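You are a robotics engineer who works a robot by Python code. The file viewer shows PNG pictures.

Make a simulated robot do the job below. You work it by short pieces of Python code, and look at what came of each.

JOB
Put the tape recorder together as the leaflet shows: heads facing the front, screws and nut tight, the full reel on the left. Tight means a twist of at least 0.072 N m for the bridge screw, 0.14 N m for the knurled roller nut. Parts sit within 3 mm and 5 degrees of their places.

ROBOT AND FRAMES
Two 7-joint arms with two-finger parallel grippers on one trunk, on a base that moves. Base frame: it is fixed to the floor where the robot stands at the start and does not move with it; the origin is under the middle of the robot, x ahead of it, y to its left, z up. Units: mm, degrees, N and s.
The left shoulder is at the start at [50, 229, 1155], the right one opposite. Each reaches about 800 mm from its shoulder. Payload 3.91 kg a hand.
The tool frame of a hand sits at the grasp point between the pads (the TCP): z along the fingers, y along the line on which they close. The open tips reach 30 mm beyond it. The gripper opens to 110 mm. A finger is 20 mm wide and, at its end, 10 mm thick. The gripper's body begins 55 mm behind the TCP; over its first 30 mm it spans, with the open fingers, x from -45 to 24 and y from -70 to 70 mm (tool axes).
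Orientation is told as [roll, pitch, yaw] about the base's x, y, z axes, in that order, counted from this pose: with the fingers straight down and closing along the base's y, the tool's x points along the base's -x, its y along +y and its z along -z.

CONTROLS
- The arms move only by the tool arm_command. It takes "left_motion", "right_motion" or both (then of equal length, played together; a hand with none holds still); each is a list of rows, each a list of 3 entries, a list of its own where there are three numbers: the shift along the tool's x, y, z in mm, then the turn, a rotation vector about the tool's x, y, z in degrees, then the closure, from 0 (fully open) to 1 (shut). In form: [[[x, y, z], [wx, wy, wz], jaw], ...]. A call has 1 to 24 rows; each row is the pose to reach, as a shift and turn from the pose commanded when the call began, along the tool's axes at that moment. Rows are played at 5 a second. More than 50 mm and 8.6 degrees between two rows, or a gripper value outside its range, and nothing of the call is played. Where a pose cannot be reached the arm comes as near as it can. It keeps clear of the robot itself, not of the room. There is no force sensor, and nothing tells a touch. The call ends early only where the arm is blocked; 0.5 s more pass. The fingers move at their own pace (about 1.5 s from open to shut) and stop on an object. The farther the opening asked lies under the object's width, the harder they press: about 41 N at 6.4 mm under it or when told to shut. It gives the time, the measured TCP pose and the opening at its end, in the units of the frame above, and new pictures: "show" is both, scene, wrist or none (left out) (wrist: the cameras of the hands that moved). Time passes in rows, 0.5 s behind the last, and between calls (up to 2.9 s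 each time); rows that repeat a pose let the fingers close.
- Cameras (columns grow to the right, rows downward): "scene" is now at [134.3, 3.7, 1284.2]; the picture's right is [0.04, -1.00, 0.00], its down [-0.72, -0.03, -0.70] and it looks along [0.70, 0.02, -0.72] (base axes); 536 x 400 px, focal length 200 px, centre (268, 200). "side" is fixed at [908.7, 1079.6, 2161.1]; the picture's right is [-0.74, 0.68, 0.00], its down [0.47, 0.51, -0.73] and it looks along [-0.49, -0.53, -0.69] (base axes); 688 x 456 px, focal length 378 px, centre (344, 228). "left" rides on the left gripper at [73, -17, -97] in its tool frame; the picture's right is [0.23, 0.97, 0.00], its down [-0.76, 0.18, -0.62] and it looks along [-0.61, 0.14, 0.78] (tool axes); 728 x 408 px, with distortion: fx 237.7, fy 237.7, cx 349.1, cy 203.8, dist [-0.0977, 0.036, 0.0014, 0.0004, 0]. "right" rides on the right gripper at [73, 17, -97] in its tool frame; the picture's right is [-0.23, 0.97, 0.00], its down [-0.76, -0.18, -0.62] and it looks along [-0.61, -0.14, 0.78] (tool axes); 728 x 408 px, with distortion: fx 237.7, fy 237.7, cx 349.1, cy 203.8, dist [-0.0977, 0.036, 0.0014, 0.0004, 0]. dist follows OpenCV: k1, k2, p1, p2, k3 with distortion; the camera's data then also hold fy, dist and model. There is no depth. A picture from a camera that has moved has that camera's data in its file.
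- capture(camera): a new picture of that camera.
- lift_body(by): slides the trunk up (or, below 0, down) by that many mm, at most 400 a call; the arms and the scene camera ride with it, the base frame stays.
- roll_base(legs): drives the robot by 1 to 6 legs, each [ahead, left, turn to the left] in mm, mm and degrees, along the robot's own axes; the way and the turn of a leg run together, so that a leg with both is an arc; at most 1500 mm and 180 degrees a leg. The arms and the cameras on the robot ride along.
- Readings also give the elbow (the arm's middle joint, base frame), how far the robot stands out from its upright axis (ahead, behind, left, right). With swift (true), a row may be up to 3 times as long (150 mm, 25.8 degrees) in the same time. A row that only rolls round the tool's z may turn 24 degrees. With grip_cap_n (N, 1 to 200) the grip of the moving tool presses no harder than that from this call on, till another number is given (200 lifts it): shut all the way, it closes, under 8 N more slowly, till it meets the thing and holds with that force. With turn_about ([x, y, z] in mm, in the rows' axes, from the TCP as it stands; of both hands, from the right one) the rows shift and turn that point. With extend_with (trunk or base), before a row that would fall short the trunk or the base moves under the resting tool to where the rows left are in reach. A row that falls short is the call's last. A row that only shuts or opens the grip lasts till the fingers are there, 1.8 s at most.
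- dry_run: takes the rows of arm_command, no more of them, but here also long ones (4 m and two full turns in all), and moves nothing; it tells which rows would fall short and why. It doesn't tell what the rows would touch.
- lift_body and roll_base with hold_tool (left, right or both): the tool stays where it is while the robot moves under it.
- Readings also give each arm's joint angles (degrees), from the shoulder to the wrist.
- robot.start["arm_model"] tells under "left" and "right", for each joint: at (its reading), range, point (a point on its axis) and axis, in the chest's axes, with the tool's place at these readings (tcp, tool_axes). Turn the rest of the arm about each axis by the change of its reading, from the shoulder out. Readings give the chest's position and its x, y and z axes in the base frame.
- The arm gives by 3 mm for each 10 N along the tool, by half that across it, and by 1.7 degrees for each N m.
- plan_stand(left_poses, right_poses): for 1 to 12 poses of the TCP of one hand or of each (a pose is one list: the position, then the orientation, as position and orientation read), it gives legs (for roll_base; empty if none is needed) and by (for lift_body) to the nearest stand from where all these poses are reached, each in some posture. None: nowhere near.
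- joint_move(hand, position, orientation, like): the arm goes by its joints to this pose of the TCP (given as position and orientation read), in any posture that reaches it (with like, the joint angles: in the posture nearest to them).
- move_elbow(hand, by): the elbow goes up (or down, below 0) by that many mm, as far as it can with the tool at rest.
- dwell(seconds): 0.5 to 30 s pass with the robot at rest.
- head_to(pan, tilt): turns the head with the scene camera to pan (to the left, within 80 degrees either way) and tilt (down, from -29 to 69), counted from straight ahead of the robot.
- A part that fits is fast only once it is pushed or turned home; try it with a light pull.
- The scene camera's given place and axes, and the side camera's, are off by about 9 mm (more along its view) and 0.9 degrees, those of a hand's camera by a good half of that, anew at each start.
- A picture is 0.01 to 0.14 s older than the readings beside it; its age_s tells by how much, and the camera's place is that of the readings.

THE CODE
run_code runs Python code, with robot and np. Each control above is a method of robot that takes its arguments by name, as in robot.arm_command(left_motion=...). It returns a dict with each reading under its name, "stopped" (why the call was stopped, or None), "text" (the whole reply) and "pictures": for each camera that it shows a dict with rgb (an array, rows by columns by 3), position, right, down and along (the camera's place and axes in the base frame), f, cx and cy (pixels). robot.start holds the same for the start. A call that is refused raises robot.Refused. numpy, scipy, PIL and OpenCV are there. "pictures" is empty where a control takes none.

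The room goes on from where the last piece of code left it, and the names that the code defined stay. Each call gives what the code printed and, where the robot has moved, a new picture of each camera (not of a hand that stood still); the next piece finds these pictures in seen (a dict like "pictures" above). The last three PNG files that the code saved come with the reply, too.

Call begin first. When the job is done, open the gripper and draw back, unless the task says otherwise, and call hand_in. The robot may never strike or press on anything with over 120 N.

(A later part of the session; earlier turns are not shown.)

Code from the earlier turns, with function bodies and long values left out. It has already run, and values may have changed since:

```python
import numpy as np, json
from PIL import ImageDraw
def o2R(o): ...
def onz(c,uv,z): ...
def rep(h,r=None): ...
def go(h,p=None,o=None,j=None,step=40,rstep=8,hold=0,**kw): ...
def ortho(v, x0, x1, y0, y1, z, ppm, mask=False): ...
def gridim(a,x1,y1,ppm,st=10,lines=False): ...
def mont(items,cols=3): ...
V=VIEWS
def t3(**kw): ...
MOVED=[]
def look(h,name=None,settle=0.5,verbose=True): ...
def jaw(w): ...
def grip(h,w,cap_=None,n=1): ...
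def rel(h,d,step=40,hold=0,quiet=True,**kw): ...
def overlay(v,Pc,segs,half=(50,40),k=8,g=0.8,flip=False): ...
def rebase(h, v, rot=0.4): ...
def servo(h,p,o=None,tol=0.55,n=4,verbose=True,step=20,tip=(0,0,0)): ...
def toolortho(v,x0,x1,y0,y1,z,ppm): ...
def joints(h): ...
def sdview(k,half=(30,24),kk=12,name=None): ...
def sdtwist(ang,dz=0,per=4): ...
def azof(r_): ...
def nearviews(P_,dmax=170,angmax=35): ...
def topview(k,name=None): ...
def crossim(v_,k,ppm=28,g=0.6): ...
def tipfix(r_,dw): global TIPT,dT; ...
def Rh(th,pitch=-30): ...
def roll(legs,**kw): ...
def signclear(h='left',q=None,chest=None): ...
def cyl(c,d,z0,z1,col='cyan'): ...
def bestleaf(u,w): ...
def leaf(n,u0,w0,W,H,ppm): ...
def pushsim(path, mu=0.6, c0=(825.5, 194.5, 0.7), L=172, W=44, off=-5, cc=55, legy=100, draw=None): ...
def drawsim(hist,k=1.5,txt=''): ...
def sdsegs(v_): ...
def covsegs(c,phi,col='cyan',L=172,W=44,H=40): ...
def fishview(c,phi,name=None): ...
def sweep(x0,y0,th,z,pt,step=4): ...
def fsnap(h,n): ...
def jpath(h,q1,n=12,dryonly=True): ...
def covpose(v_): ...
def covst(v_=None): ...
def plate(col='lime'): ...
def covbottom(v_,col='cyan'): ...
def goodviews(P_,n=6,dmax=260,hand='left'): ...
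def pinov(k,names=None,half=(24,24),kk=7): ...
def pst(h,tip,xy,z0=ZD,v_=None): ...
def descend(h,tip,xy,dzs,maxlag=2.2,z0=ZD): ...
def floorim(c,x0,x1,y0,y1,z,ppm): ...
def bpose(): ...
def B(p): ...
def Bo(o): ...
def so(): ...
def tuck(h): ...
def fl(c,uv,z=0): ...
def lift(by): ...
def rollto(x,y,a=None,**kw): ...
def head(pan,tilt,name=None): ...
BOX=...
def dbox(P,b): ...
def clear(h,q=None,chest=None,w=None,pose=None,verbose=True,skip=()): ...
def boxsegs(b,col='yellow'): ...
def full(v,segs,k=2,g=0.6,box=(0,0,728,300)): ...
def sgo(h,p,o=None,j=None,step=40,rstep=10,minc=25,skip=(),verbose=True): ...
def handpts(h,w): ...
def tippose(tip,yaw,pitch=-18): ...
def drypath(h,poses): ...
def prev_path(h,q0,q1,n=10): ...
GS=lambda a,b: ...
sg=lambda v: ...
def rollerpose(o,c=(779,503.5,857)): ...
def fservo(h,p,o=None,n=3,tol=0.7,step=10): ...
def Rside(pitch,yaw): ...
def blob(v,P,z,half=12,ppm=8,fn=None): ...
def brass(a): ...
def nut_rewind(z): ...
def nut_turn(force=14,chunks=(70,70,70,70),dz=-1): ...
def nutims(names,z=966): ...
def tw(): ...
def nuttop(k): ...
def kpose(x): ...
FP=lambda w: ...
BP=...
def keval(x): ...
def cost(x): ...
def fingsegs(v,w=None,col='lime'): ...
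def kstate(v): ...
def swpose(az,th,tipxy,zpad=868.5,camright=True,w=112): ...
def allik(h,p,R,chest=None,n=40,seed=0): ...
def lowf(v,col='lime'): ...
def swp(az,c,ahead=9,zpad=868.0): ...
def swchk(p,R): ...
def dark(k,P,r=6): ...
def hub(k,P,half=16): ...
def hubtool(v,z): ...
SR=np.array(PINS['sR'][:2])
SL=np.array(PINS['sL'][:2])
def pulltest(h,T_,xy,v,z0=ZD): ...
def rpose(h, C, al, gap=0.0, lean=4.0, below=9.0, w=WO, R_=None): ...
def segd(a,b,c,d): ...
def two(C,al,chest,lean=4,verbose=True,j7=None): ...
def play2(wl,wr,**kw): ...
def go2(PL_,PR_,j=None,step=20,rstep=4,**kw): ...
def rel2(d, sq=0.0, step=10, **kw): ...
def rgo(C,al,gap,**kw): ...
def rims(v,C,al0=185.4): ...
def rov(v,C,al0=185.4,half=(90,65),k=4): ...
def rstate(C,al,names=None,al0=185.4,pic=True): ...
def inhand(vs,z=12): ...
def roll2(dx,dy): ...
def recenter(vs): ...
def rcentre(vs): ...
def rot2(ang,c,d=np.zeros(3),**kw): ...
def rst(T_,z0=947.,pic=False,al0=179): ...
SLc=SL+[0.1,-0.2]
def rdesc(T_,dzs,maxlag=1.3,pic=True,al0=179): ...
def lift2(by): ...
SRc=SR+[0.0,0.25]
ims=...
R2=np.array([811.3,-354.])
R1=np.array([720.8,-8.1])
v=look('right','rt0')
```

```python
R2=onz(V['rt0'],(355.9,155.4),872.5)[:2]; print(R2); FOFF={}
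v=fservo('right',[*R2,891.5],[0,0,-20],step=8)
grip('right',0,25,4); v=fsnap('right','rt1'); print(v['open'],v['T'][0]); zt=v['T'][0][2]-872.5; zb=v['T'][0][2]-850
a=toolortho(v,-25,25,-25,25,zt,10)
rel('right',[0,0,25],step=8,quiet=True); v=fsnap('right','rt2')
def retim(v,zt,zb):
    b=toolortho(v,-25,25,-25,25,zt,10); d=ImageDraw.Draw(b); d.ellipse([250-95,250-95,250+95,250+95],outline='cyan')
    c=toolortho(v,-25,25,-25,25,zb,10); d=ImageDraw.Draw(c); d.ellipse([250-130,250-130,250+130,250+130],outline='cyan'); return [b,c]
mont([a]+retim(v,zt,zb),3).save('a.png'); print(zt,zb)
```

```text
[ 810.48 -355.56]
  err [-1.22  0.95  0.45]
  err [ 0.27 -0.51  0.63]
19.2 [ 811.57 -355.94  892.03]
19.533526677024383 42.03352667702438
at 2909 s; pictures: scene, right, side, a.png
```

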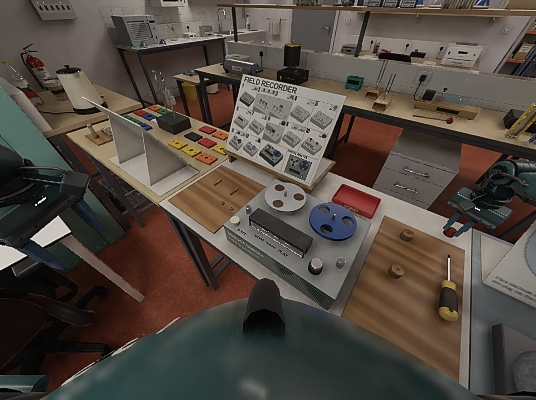

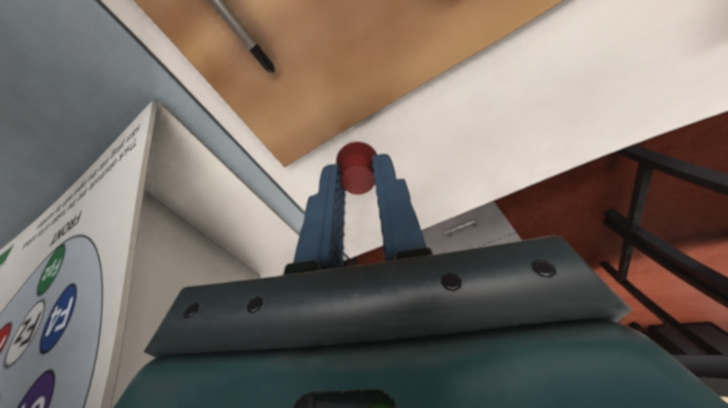

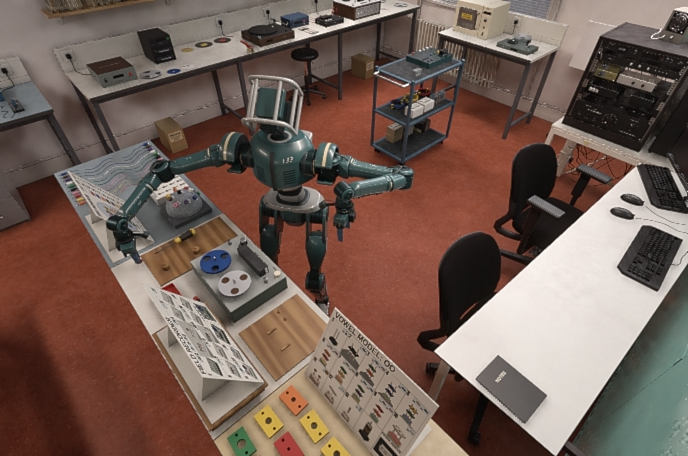

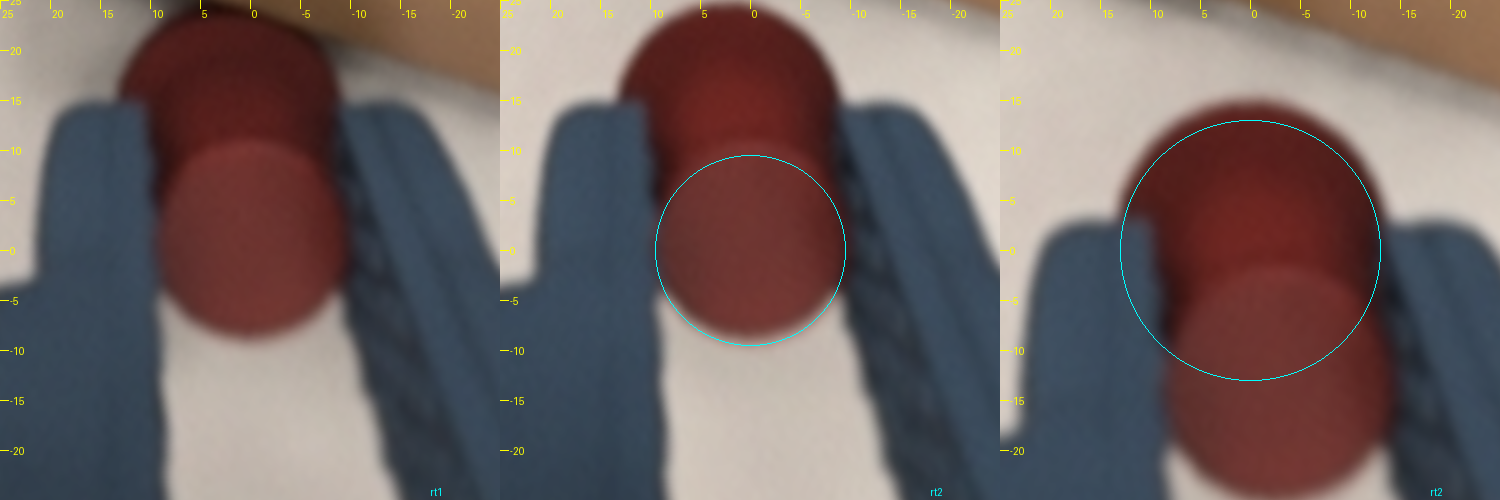

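```python
RT=np.array([1.1,-0.1,42.]); del BOX['ret2']; MOVED.append(([790,-378,850],[832,-335,880]))
sgo('right',[790,-330,1000],[0,0,-20],minc=20,step=30,verbose=False)
sgo('right',[700,-180,1060],[0,0,-10],minc=20,verbose=False)
go('right',[SL[0]+8,SL[1],1060],[0,0,0],quiet=True); clear('right')
v=look('right','rt3')
a=overlay(v,[*SL,968],cyl(SLc,8,957.8,978.5),half=(25,30),k=10,g=0.8,flip=True)
v=servo('right',[*SLc,990],[0,0,0],tip=RT,tol=.45,n=5,step=12)
b=overlay(v,[*SL,975],cyl(SLc,8,957.8,978.5),half=(25,30),k=10,g=0.8,flip=True)
mont([a,b],2).save('a.png')
```

```text
clear [(52, 'fing', 'spL'), (73, 'fing', 'wreelD'), (84, 'fing', 'platSL'), (98, 'fing', 'deck'), (105, 'fing', 'breelD'), (114, 'fing', 'cover')] elbow [ 556. -192. 1206.]
rt3: 223 feats (151 ok), 0 labels []; tcp [ 593.85  103.18 1061.4 ] o [ 0.02 -0.09 -0.14] d=[ 0.18  0.67  0.33  0.02  0.09 -0.08] sd=[0.19 0.19 0.22] vs cmd [1.55 1.88 1.4 ]
 r1862 err [0.43 1.15 0.28] rerr [ 0.   -0.18 -0.15] sd [0.2  0.26 0.23] open 19.2
 r1863 err [ 0.33 -0.49  0.42] rerr [-0.   -0.11 -0.14] sd [0.2  0.25 0.23] open 19.2
 r1864 err [ 0.15 -0.34  0.53] rerr [ 0.   -0.12 -0.12] sd [0.2  0.25 0.23] open 19.2
at 2922 s; pictures: scene, right, side, a.png
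```

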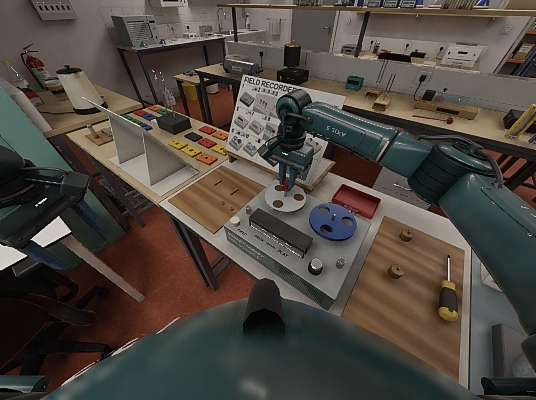

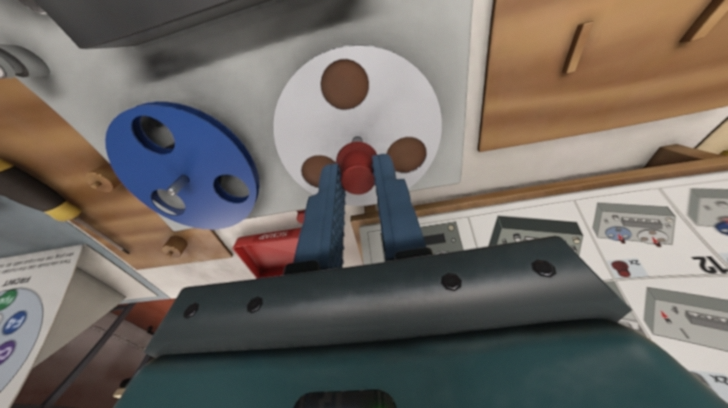

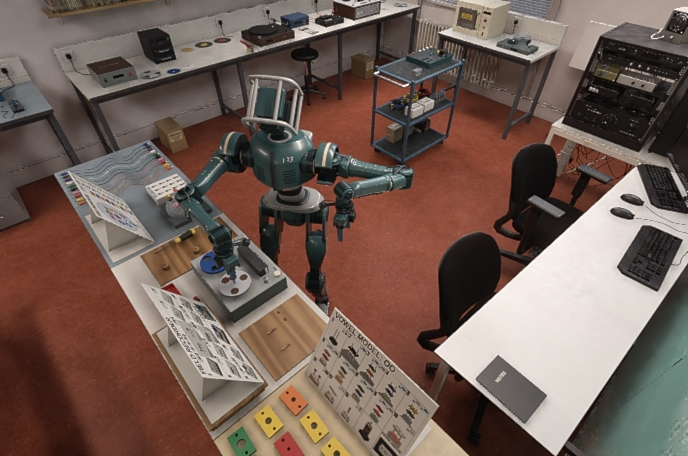

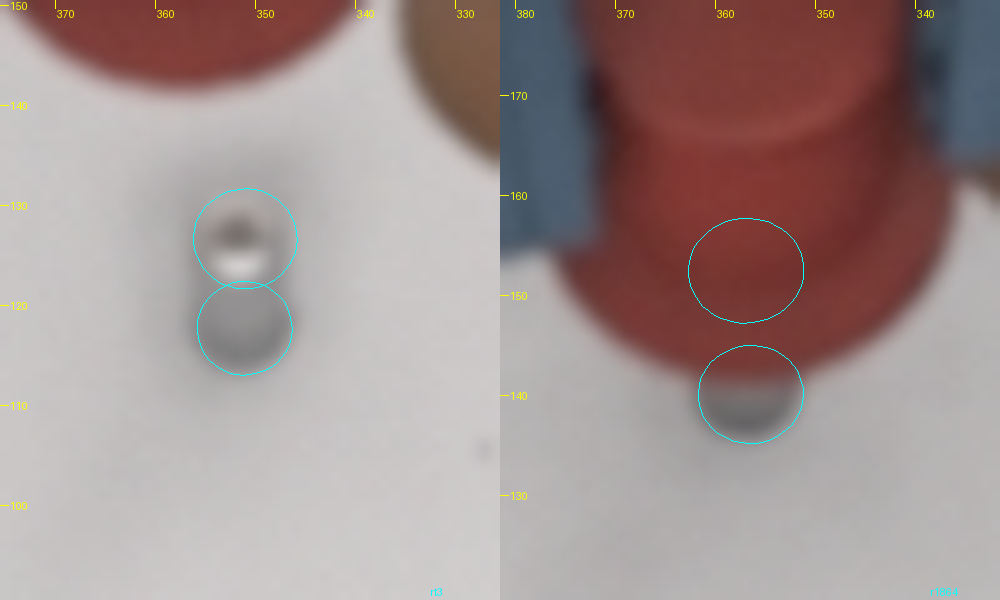

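```python
TL=SLc+[0,0.35]; ZR=957.8
rel('right',[0,1,-9],step=4,quiet=True); v=pst('right',RT,TL,ZR)
if abs(v['off'][1])>0.6 or abs(v['off'][0])>0.6:
    rel('right',[-round(v['off'][0]),-round(v['off'][1]),0],step=2,quiet=True); v=pst('right',RT,TL,ZR)
rebase('right',v)
v=descend('right',RT,TL,[2,2,2,2,3,3,3,2,2],maxlag=2.0,z0=ZR)
```

```text
r1865 off [-0.03  0.42] h 23.34 lag -0.39 rerr [ 0.01 -0.11 -0.11] sd [0.21 0.28 0.25] open 19.2
 r1866 off [ 0.1  -0.06] h 21.24 lag -0.10 rerr [ 0.02 -0.15 -0.12] sd [0.21 0.28 0.25] open 19.2
 r1867 off [0.15 0.41] h 18.56 lag -0.77 rerr [-0.   -0.14 -0.16] sd [0.2  0.27 0.25] open 19.2
 r1868 off [0.09 0.37] h 16.47 lag -0.86 rerr [-0.01 -0.15 -0.15] sd [0.21 0.27 0.25] open 19.2
 r1869 off [ 0.31 -0.35] h 15.02 lag -0.32 rerr [ 0.19 -0.05 -0.12] sd [0.2  0.27 0.24] open 19.2
 r1870 off [0.58 0.01] h 12.30 lag -0.04 rerr [ 0.2  -0.08 -0.13] sd [0.21 0.28 0.25] open 19.2
 r1871 off [ 0.35 -0.31] h 9.67 lag 0.34 rerr [ 0.21 -0.08 -0.13] sd [0.22 0.32 0.25] open 19.2
 r1872 off [ 0.54 -0.2 ] h 6.71 lag 0.37 rerr [ 0.22 -0.06 -0.12] sd [0.22 0.31 0.25] open 19.2
 r1873 off [ 0.39 -0.16] h 3.33 lag -1.01 rerr [ 0.03 -0.16 -0.16] sd [0.22 0.3  0.26] open 19.2
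 r1874 off [ 0.15 -0.32] h 1.49 lag -0.85 rerr [ 0.01 -0.17 -0.14] sd [0.24 0.36 0.26] open 19.2
at 2934 s; pictures: scene, right, side
```

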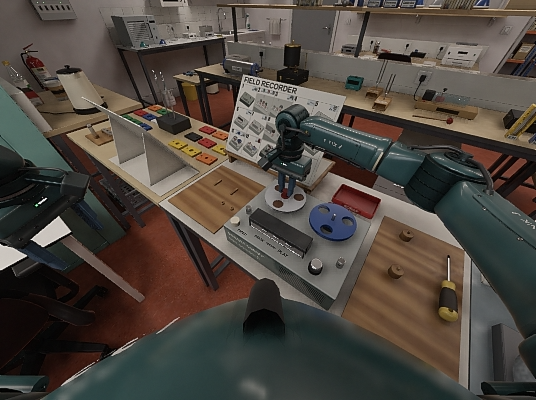

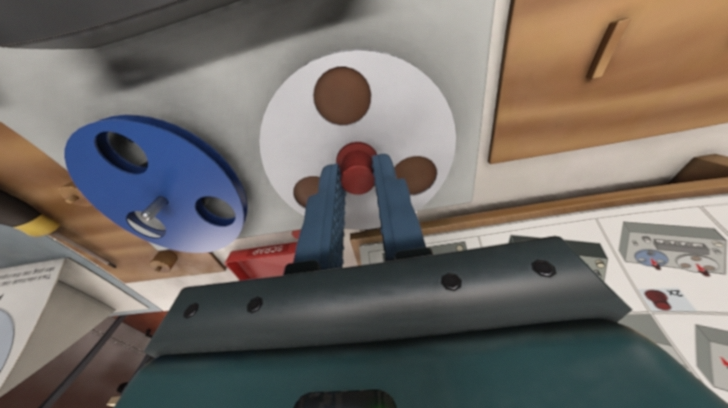

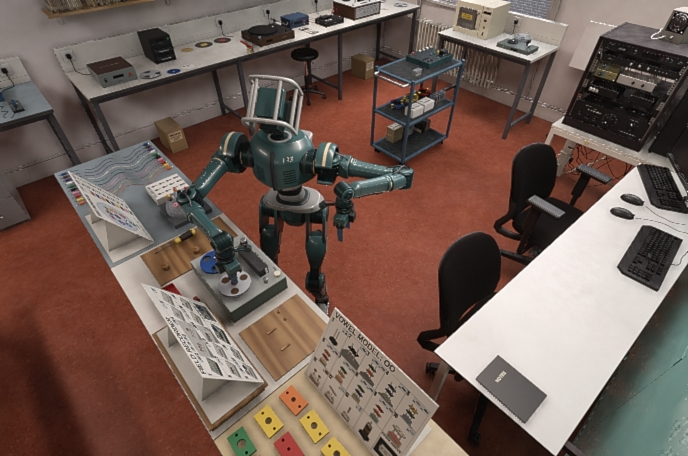

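```python
rebase('right',v)
v=descend('right',RT,TL,[2,2,1,1,1,1],maxlag=4.7,z0=ZR)
a=retim(v,19.5,42)
v=pulltest('right',RT,TL,v,ZR)
mont(a,2).save('a.png')
```

```text
r1875 off [ 0.14 -0.09] h 1.09 lag 1.59 rerr [ 0.22 -0.04 -0.17] sd [0.23 0.36 0.26] open 19.2
 r1876 off [0.27 0.07] h 1.16 lag 3.66 rerr [ 0.31  0.02 -0.16] sd [0.22 0.33 0.25] open 19.2
 r1877 off [ 0.13 -0.25] h 1.18 lag 4.69 rerr [ 0.34 -0.   -0.12] sd [0.23 0.34 0.26] open 19.2
 r1878 off [ 0.24 -0.11] h 1.17 lag 5.68 rerr [ 0.33 -0.01 -0.15] sd [0.23 0.34 0.26] open 19.2
  contact
pull
 r1879 off [ 0.13 -0.37] h 1.25 lag -0.25 rerr [ 0.29  0.1  -0.14] sd [0.22 0.33 0.25] open 19.2
 r1880 off [ 0.06 -0.55] h 1.23 lag -1.27 rerr [ 0.26  0.1  -0.12] sd [0.23 0.34 0.26] open 19.2
 r1881 off [-0.03 -0.81] h 1.45 lag -2.05 rerr [ 0.23  0.15 -0.11] sd [0.23 0.36 0.26] open 19.2
held
at 2940 s; pictures: scene, side, a.png
```

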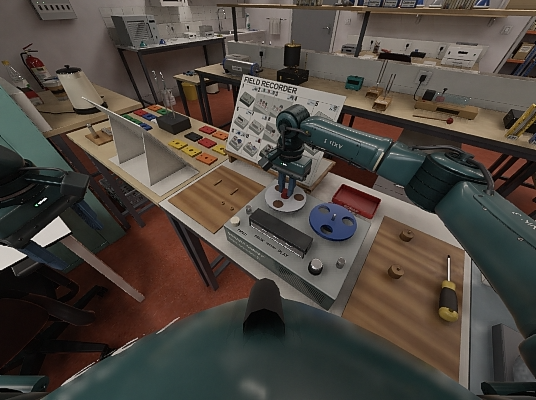

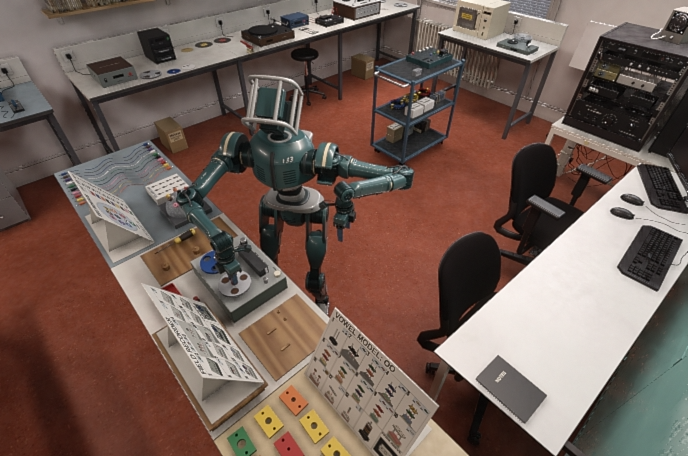

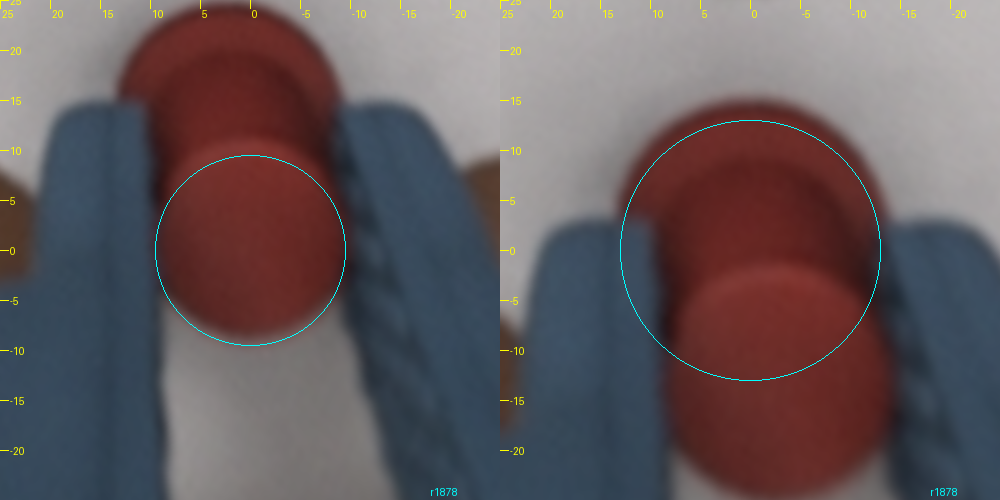

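```python
rel('right',[0,0,-2],step=2,quiet=True); grip('right',30,None,3)
v=pst('right',RT,TL,ZR); rebase('right',v)
grip('right',0,15,4); v=pst('right',RT,TL,ZR); h0=v['h']
for i in range(3):
    rel('right',[0,0,1],step=2,quiet=True); v=pst('right',RT,TL,ZR)
    if v['lag']<-1.7 or v['h']>h0+0.8: break
```

```text
r1882 off [ 0.75 -0.81] h 2.35 lag 0.86 rerr [-0.21 -0.19 -0.13] sd [0.26 0.4  0.26] open 30.1
 r1883 off [ 0.72 -0.23] h 2.24 lag -0.11 rerr [-0.16 -0.2  -0.13] sd [0.23 0.33 0.25] open 19.2
 r1884 off [ 0.77 -0.18] h 2.33 lag -1.02 rerr [-0.08 -0.21 -0.14] sd [0.22 0.3  0.26] open 19.2
 r1885 off [ 0.76 -0.19] h 2.38 lag -1.98 rerr [-0.17 -0.11 -0.12] sd [0.23 0.33 0.26] open 19.2
at 2946 s; pictures: scene, side
```

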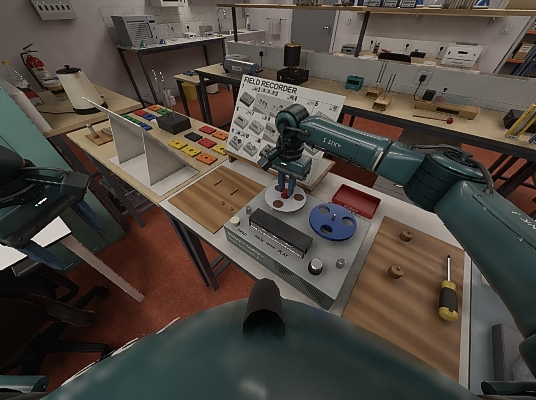

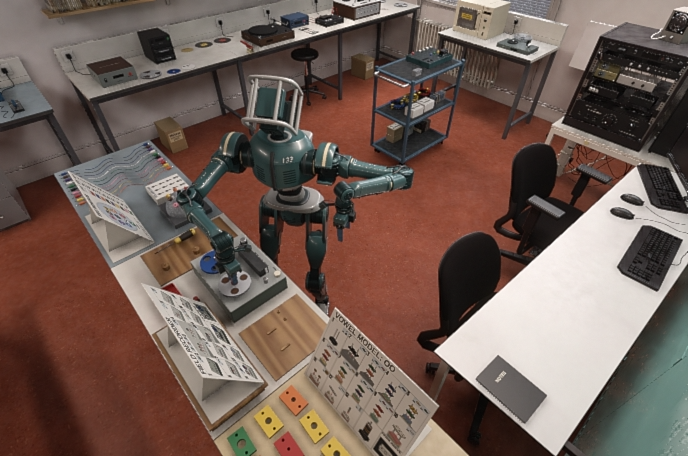

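```python
rel('right',[0,0,-2],step=2,quiet=True); grip('right',34,25,3)
rel('right',[0,0,55],step=14,quiet=True); v=look('right','rt4',verbose=False)
BOX['spL']=([570,87,933],[598,115,982]); MOVED.append(([565,82,950],[603,120,990]))
a=overlay(v,[*SL,968],cyl(TL,27,ZR,ZR+3)+cyl(TL,19.5,ZR+3,ZR+22.5,'yellow'),half=(35,35),k=8,g=0.8,flip=True)
sgo('right',[*R1,1050],[0,0,35],j=jaw(32),minc=15)
v=look('right','ru0')
b=overlay(v,[*R1,862],cyl(R1,27,850,854)+cyl(R1,19.5,854,872.5,'yellow'),half=(35,35),k=8,g=0.7,flip=True)
mont([a,b],2).save('a.png')
gridim(ortho(v,640,800,-90,90,850,5),800,90,5,10).save('b.png')
```

```text
right t=2953.3 p=[ 719.5   -9.4 1051.6] o=[ 0.1 -0.1 35.2] open=32.5 err=[-1.3 -1.3  1.6] rerr=[ 0.14 -0.02  0.2 ] stop=None
   [  86.3   29.2  -79.    61.5  -97.2   96.4 -148.5]  clear [(47, 'body', 'leaf1'), (61, 'fing', 'leaf0'), (64, 'wrist', 'leaf2'), (65, 'fing', 'leaf1'), (66, 'body', 'leaf2'), (70, 'wrist', 'leaf1')] elbow [ 584. -277. 1210.]
ru0: 114 feats (75 ok), 0 labels []; tcp [ 719.28   -9.47 1051.43] o [-0.07 -0.16 35.2 ] d=[-0.45  0.12  0.1  -0.04  0.01  0.02] sd=[0.26 0.31 0.39] vs cmd [-1.52 -1.37  1.43]
at 2954 s; pictures: scene, right, side, a.png, b.png
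```

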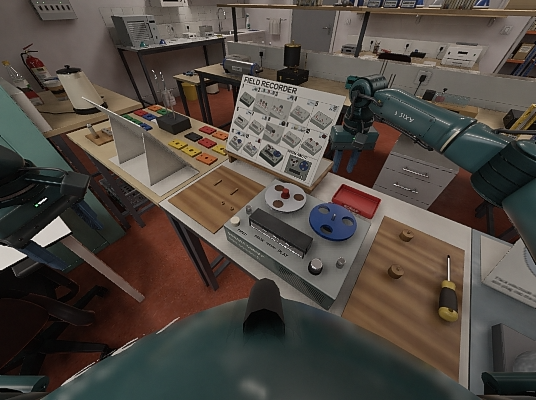

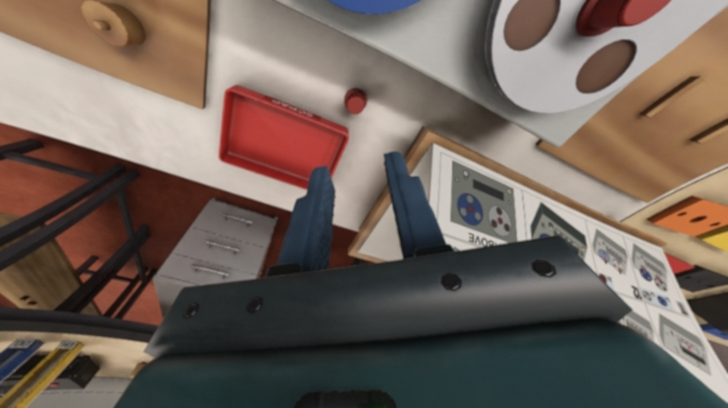

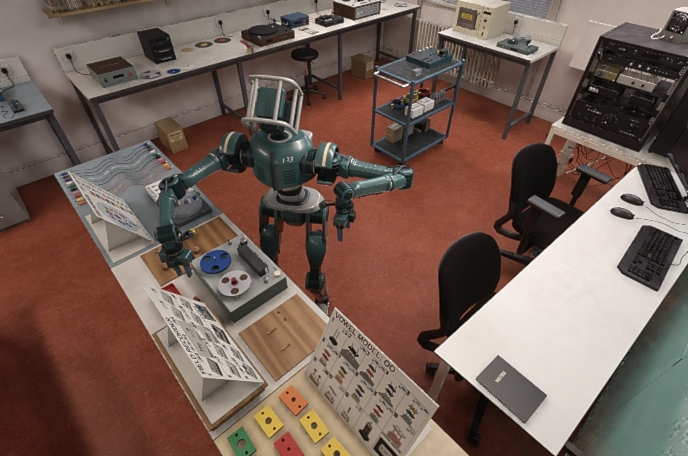

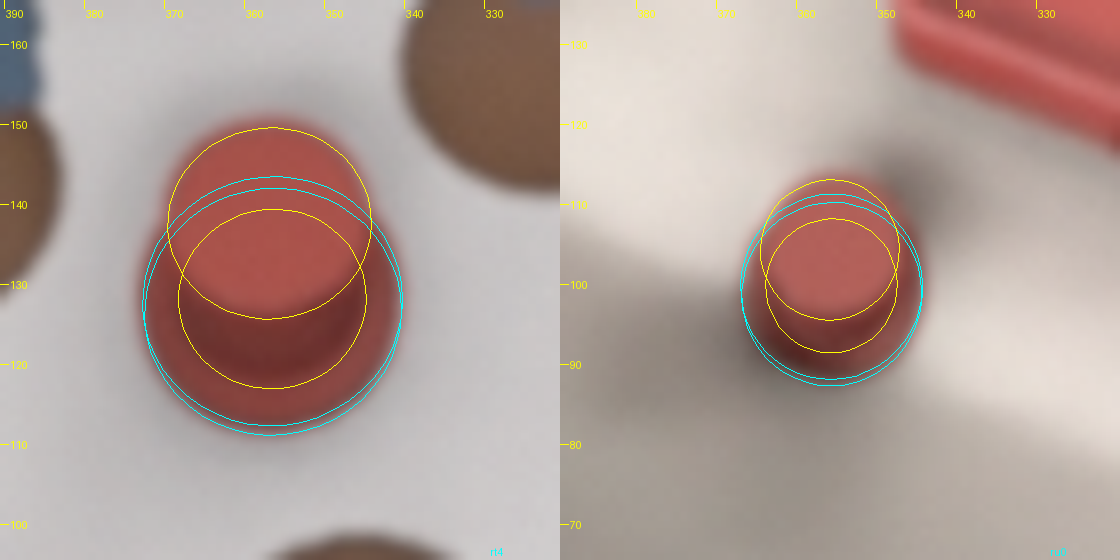

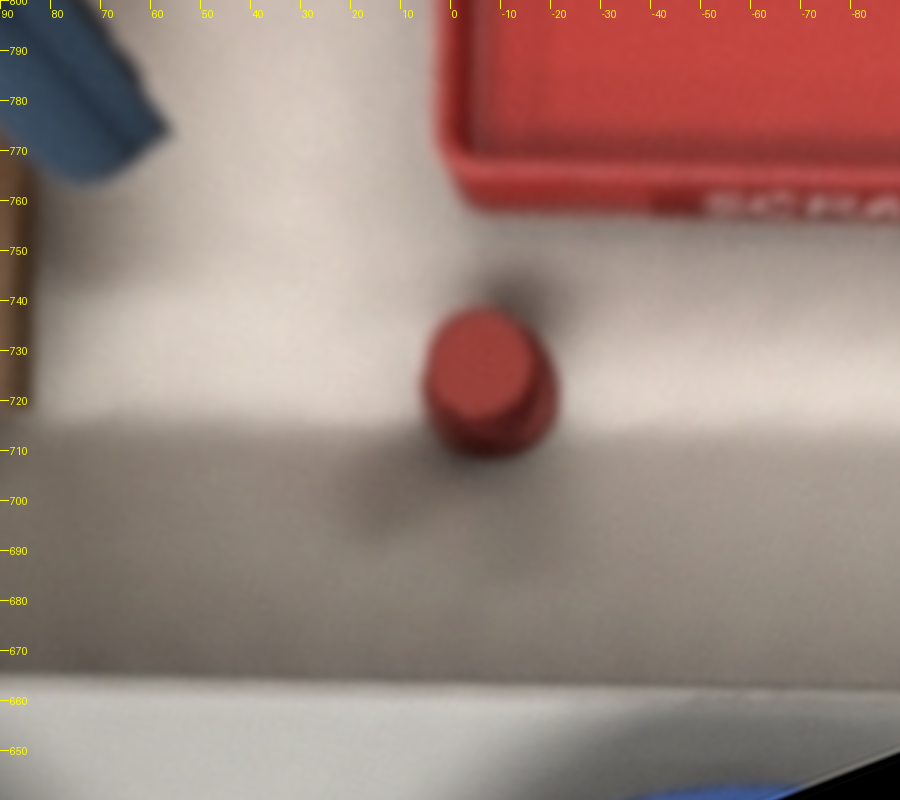

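```python
R1=np.array([722.,-7.7])
def dleaf(P):
    n=np.array([-0.859,0,0.513]); a=np.maximum((P-[722,0,912])@n-3,0); b_=np.maximum(70-P[:,1],0); c=np.maximum(912-P[:,2],0); return np.sqrt(a*a+b_*b_+c*c).min()
def dcyl(P,c,r,z1): return np.hypot(np.maximum(np.hypot(*(P[:,:2]-c).T)-r,0),np.maximum(P[:,2]-z1,0)).min()
for yaw in (20,30,36,42,48):
    R=o2R([0,0,yaw]); p=np.array([*R1,892.]); Pb=p+BP@R.T; Pf=p+handpts('right',32)['fing']@R.T
    print(yaw,'leaf %.0f white %.0f blue %.0f deck %.0f tray %.0f shelf %.0f'%(dleaf(Pb),dcyl(Pb,SL,64,958),dcyl(Pb,SR,64,958),dbox(Pb,BOX['deck']).min(),dbox(Pf,([756,-152,850],[872,2,875])).min(),dbox(np.r_[Pb,Pf],BOX['shelf']).min()))
```

```text
20 leaf 0 white 41 blue 19 deck 19 tray 16 shelf 35
30 leaf 8 white 38 blue 19 deck 15 tray 12 shelf 35
36 leaf 14 white 38 blue 19 deck 14 tray 10 shelf 35
42 leaf 18 white 39 blue 19 deck 14 tray 9 shelf 35
48 leaf 23 white 41 blue 19 deck 14 tray 8 shelf 35
at 2954 s; pictures: none, as the robot has not moved
```

```python
go('right',[*R1,1000],[0,0,40],step=20,quiet=True); v=look('right',verbose=False); rebase('right',v); print(v['T'][0]-[*R1,1000],joints('right'))
go('right',[*R1,950],[0,0,40],step=15,quiet=True); v=look('right',verbose=False); rebase('right',v); print(v['T'][0]-[*R1,950],joints('right'))
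go('right',[*R1,915],[0,0,40],step=10,quiet=True); v=look('right','ru1'); print(joints('right')); clear('right')
overlay(v,[*R1,862],cyl(R1,27,850,854)+cyl(R1,19.5,854,873.5,'yellow')+fingsegs(v,v['open']+2),half=(45,40),k=8,g=0.7,flip=True).save('a.png')
```

```text
[-0.17 -0.25  0.74] [  81.9   28.4  -80.6   59.8  -98.8   91.2 -154.1]
[ 0.03 -0.08 -0.77] [  77.4   27.3  -82.    57.2 -100.4   85.9 -155.2]
ru1: 6 feats (3 ok), 0 labels []; tcp [721.94  -7.41 914.66] o [ 0.07  0.17 39.92] d=[ 0.12 -0.16 -0.13 -0.   -0.01 -0.04] sd=[0.3  0.36 0.34] vs cmd [-0.06  0.29 -0.34]
[  74.5   25.9  -82.8   54.4 -101.4   82.2 -156.4]
  clear [(4, 'body', 'leaf0'), (4, 'fing', 'ret1'), (11, 'fing', 'tray'), (17, 'body', 'wreelD'), (27, 'body', 'breelD'), (29, 'body', 'leaf1')] elbow [ 573. -265. 1149.]
at 2959 s; pictures: scene, right, side, a.png
```

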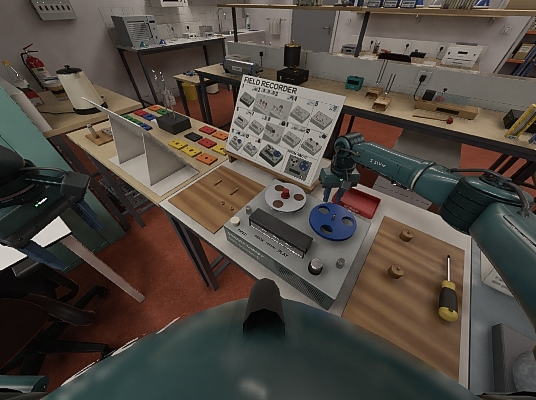

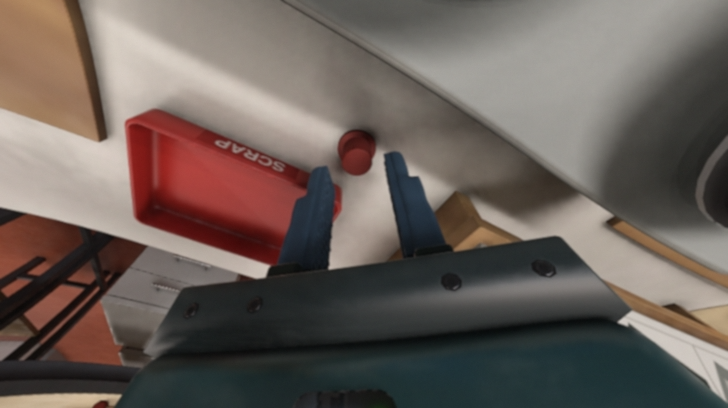

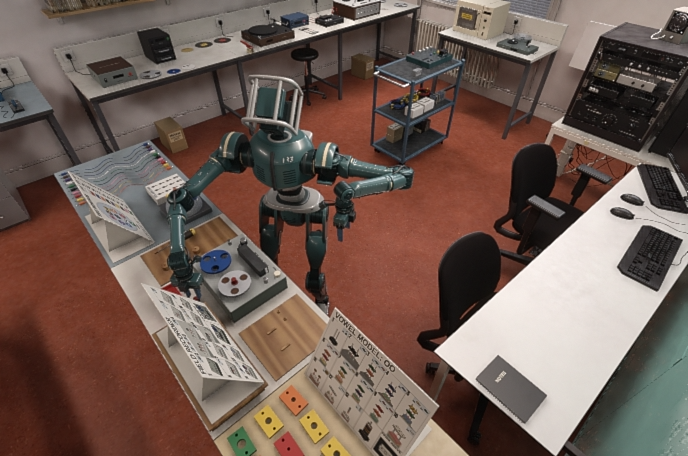

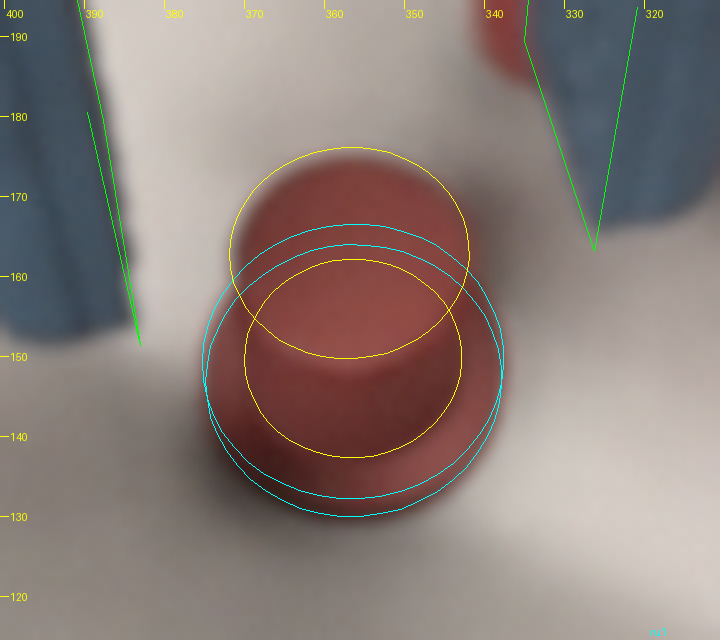

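```python
rebase('right',v); R1=R1+[-0.5,-0.4]; FOFF={}
v=fservo('right',[*R1,892],[0,0,40],step=6)
grip('right',0,25,4); v=fsnap('right','ru2'); print(v['open'],v['T'][0]); zt=v['T'][0][2]-872.5; zb=v['T'][0][2]-850
rel('right',[0,0,25],step=8,quiet=True); rel('right',[0,0,135],step=25,quiet=True); v=fsnap('right','ru3')
mont(retim(v,zt,zb),2).save('a.png'); print(zt,zb)
```

```text
err [-0.16 -1.48  1.08]
  err [-0.35  0.36 -0.27]
18.8 [721.2   -7.9  891.78]
19.280915219914732 41.78091521991473
at 2967 s; pictures: scene, right, side, a.png
```

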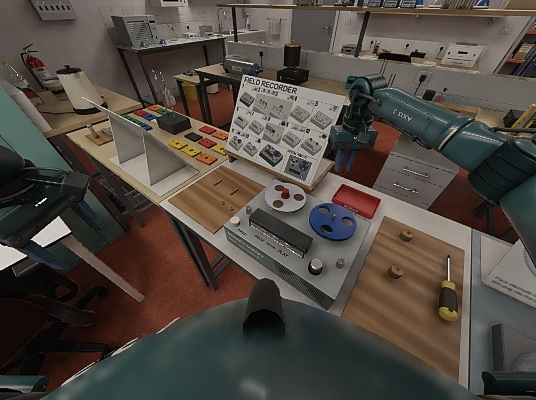

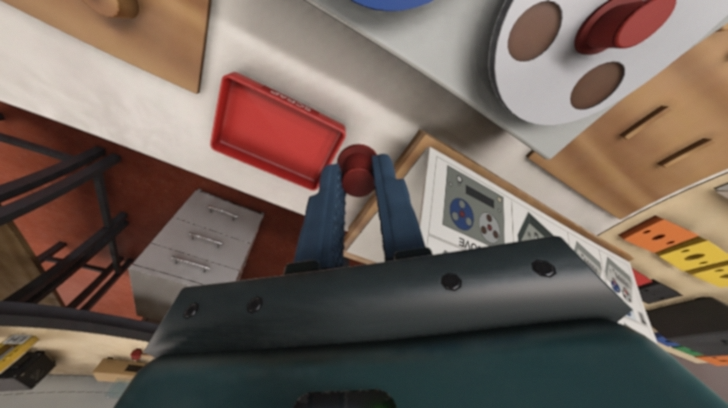

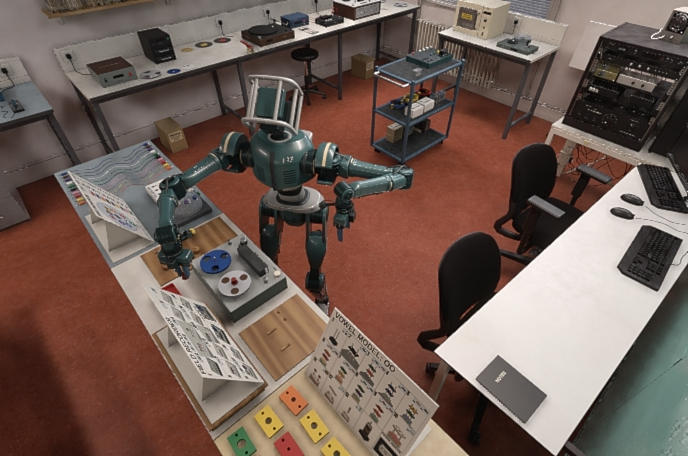

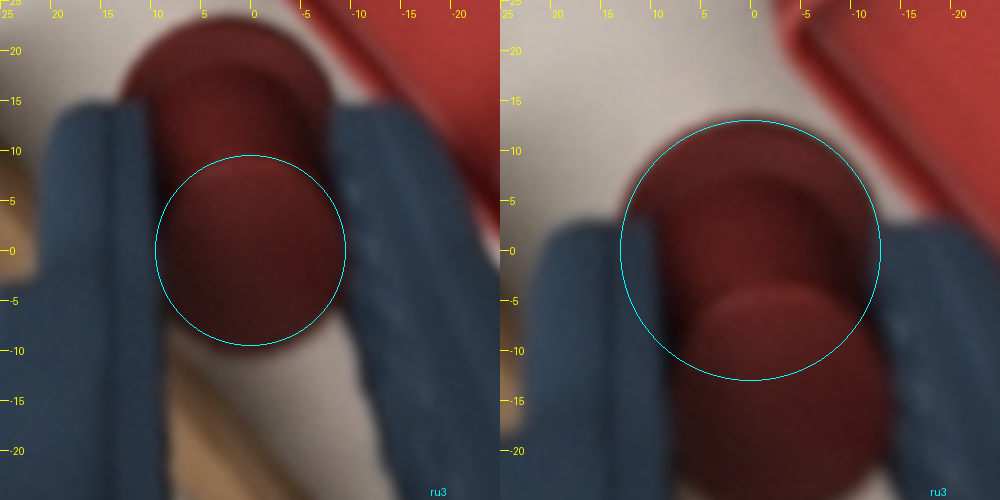

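```python
RT=np.array([-0.35,-0.1,41.8]); del BOX['ret1']; MOVED.append(([700,-28,850],[744,14,880]))
go('right',[SR[0]+8,SR[1],1060],[0,0,10],step=30,quiet=True); clear('right')
v=look('right','ru4')
a=overlay(v,[*SR,968],cyl(SRc,8,957.8,978.5),half=(25,30),k=10,g=0.8,flip=True)
v=servo('right',[*SRc,992],[0,0,10],tip=RT,tol=.45,n=5,step=12)
b=overlay(v,[*SR,975],cyl(SRc,8,957.8,978.5),half=(25,30),k=10,g=0.6,flip=True)
mont([a,b],2).save('a.png')
```

```text
clear [(50, 'fing', 'spR'), (71, 'fing', 'breelD'), (82, 'fing', 'platSR'), (96, 'fing', 'deck'), (103, 'fing', 'wreelD'), (108, 'fing', 'cover')] elbow [ 587. -353. 1201.]
ru4: 129 feats (89 ok), 0 labels []; tcp [ 591.6   -55.6  1061.08] o [0.08 0.18 9.92] d=[-0.3   0.18 -0.06 -0.03  0.09 -0.01] sd=[0.21 0.33 0.21] vs cmd [ 2.   -0.9   1.08]
 r1890 err [ 1.11 -1.21  1.23] rerr [ 0.1   0.18 -0.02] sd [0.25 0.45 0.26] open 18.8
 r1891 err [-0.82  0.41 -0.04] rerr [ 0.06  0.18 -0.04] sd [0.24 0.46 0.25] open 18.8
 r1892 err [0.01 0.88 0.01] rerr [ 0.07  0.14 -0.05] sd [0.23 0.43 0.25] open 18.8
 r1893 err [ 0.48 -0.49 -1.03] rerr [ 0.1   0.17 -0.  ] sd [0.23 0.44 0.25] open 18.8
 r1894 err [-0.2  -0.06  0.93] rerr [ 0.06  0.16 -0.08] sd [0.23 0.46 0.24] open 18.8
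at 2974 s; pictures: scene, right, side, a.png
```

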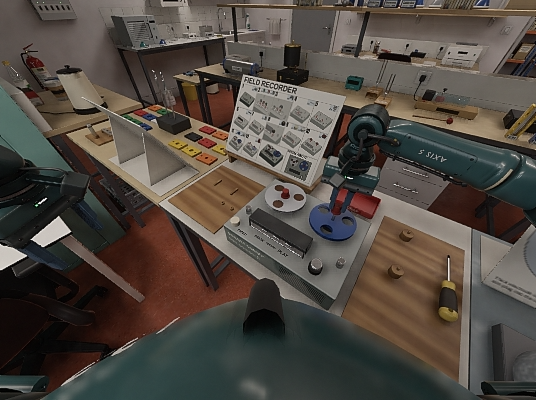

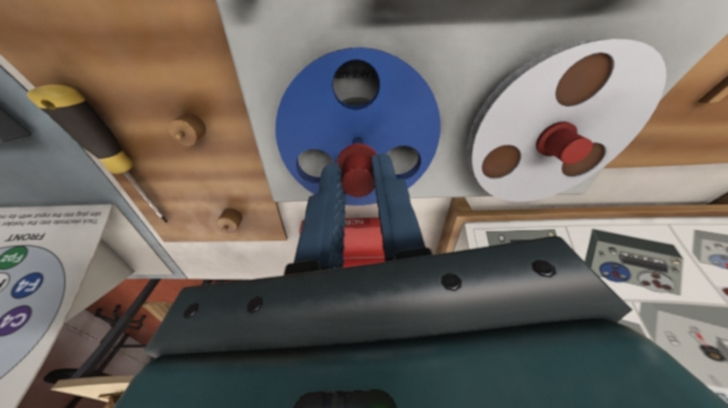

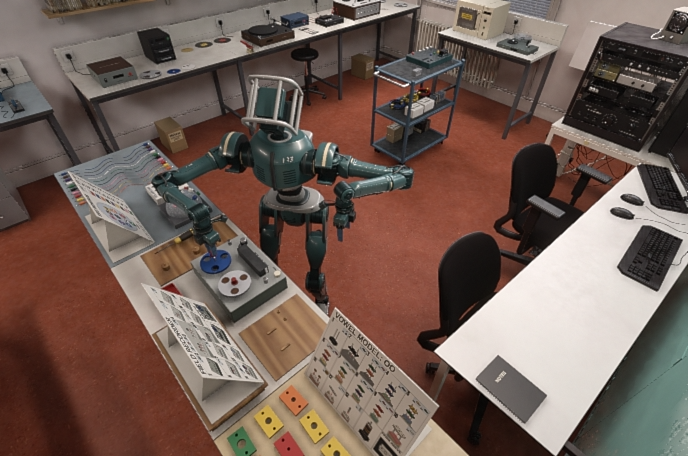

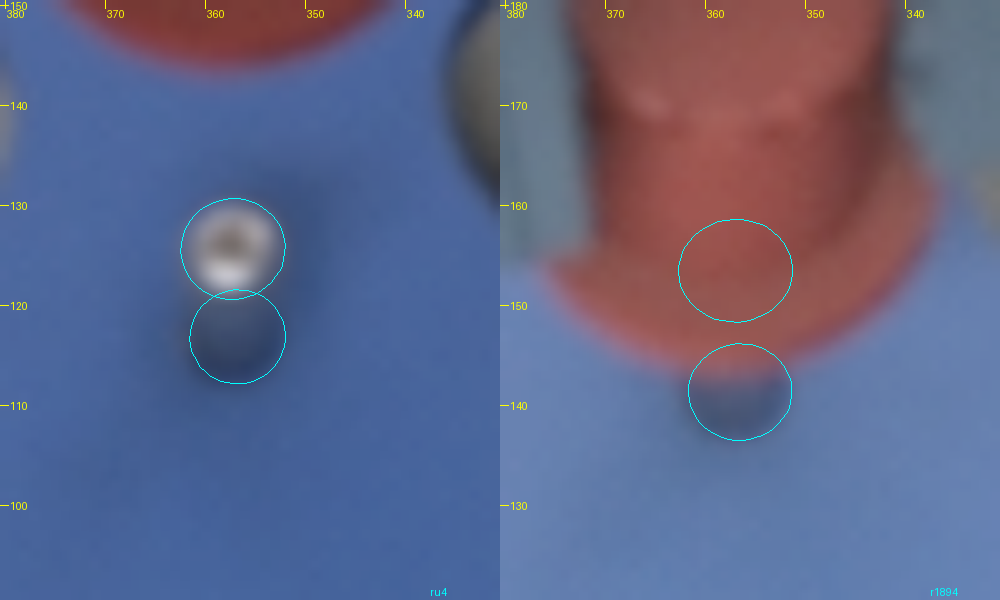

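```python
TR=SRc+[0.2,0.2]
rel('right',[0,0,-12],step=4,quiet=True); v=pst('right',RT,TR,ZR)
if np.abs(v['off']).max()>0.7:
    rel('right',[-round(v['off'][0]),-round(v['off'][1]),0],step=2,quiet=True); v=pst('right',RT,TR,ZR)
rebase('right',v)
v=descend('right',RT,TR,[2,2,2,2,3,3,3,2,2],maxlag=2.0,z0=ZR)
```

```text
r1895 off [-0.07 -1.61] h 22.87 lag -0.26 rerr [ 0.07  0.21 -0.03] sd [0.23 0.43 0.26] open 18.8
 r1896 off [-0.3   0.92] h 22.67 lag -0.46 rerr [ 0.06  0.15 -0.04] sd [0.23 0.48 0.25] open 18.8
 r1897 off [-0.28  0.82] h 20.58 lag -0.09 rerr [ 0.05  0.16 -0.05] sd [0.25 0.47 0.26] open 18.8
 r1898 off [-0.49  0.1 ] h 18.99 lag 0.32 rerr [-0.02  0.1  -0.07] sd [0.24 0.5  0.26] open 18.8
 r1899 off [-0.01  0.34] h 18.81 lag 2.14 rerr [-0.27  0.23 -0.08] sd [0.24 0.46 0.26] open 18.8
  contact
at 2980 s; pictures: scene, right, side
```

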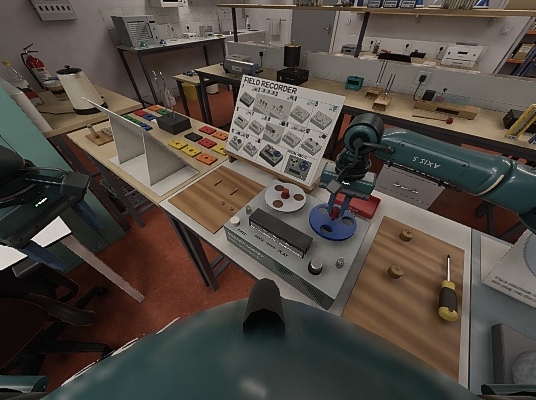

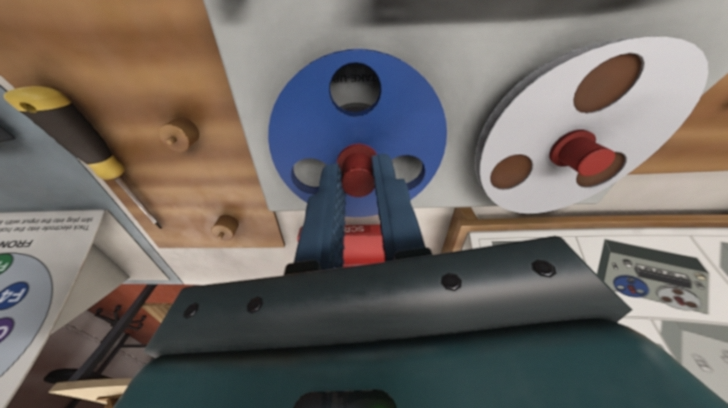

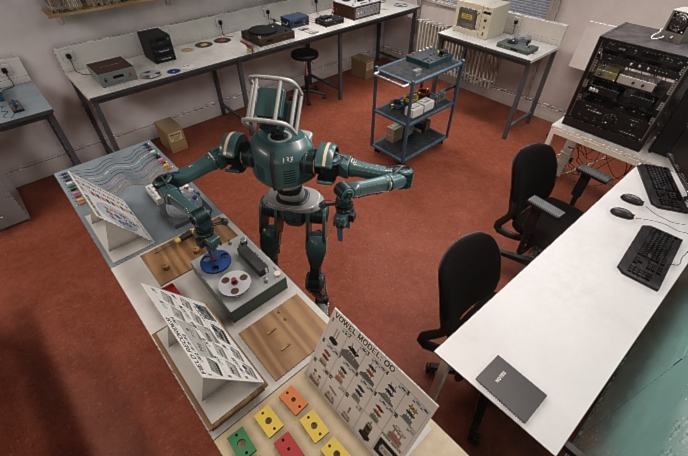

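```python
rel('right',[0,-1,1],step=2,quiet=True); v=pst('right',RT,TR,ZR)
v=descend('right',RT,TR,[2,2,3,3,3,2,2],maxlag=2.0,z0=ZR)
```

```text
r1900 off [0.05 0.15] h 17.31 lag -0.37 rerr [-0.06  0.14 -0.06] sd [0.23 0.49 0.26] open 18.8
 r1901 off [-0.26 -0.52] h 15.65 lag -0.02 rerr [ 0.05  0.15 -0.03] sd [0.24 0.47 0.26] open 18.8
 r1902 off [-0.07 -0.09] h 14.29 lag 0.62 rerr [ 0.03  0.16 -0.07] sd [0.22 0.45 0.26] open 18.8
 r1903 off [-0.2  -0.48] h 10.79 lag 0.12 rerr [ 0.07  0.17 -0.02] sd [0.22 0.45 0.26] open 18.8
 r1904 off [-0.31 -0.82] h 7.61 lag -0.06 rerr [ 0.07  0.18 -0.  ] sd [0.23 0.52 0.26] open 18.8
 r1905 off [-0.22 -0.35] h 4.88 lag 0.21 rerr [ 0.03  0.09 -0.02] sd [0.22 0.5  0.26] open 18.8
 r1906 off [-0.28 -0.8 ] h 3.01 lag 0.34 rerr [ 0.08  0.13 -0.01] sd [0.22 0.54 0.26] open 18.8
 r1907 off [ 0.46 -0.1 ] h 1.25 lag 0.58 rerr [-0.05  0.23 -0.04] sd [0.22 0.5  0.26] open 18.8
at 2988 s; pictures: scene, right, side
```

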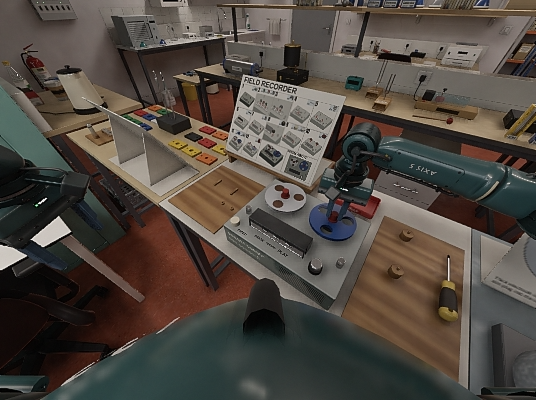

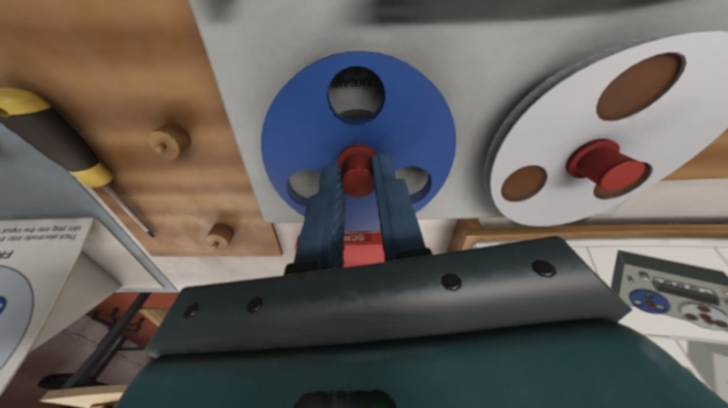

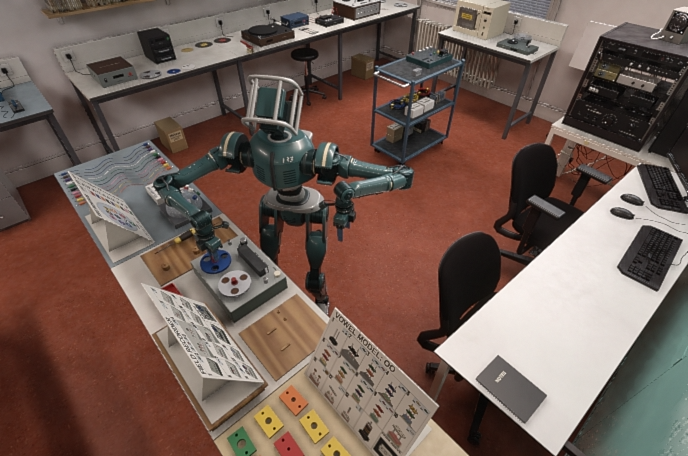

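```python
v=descend('right',RT,TR,[2,1,1,1,1],maxlag=4.9,z0=ZR)
v=pulltest('right',RT,TR,v,ZR)
```

```text
r1908 off [ 0.1  -0.65] h 0.38 lag 1.71 rerr [-0.23  0.25 -0.02] sd [0.21 0.48 0.25] open 18.8
 r1909 off [ 0.08 -0.85] h 0.16 lag 2.49 rerr [-0.22 -0.01  0.02] sd [0.22 0.54 0.26] open 18.8
 r1910 off [ 0.2  -0.81] h 0.21 lag 3.54 rerr [-0.25 -0.04 -0.  ] sd [0.23 0.51 0.26] open 18.8
 r1911 off [ 0.13 -0.86] h 0.23 lag 4.56 rerr [-0.23 -0.06 -0.01] sd [0.23 0.45 0.27] open 18.8
 r1912 off [ 0.26 -0.58] h 0.26 lag 5.59 rerr [-0.18 -0.07 -0.05] sd [0.23 0.52 0.26] open 18.8
  contact
pull
 r1913 off [ 0.17 -0.7 ] h 0.22 lag -0.45 rerr [-0.24  0.03 -0.05] sd [0.25 0.51 0.27] open 18.8
 r1914 off [ 0.19 -0.7 ] h 0.24 lag -1.43 rerr [-0.18  0.03 -0.02] sd [0.22 0.5  0.26] open 18.8
 r1915 off [ 0.16 -0.72] h 0.18 lag -2.50 rerr [-0.2   0.03 -0.03] sd [0.21 0.45 0.25] open 18.8
held
at 2996 s; pictures: scene, side
```

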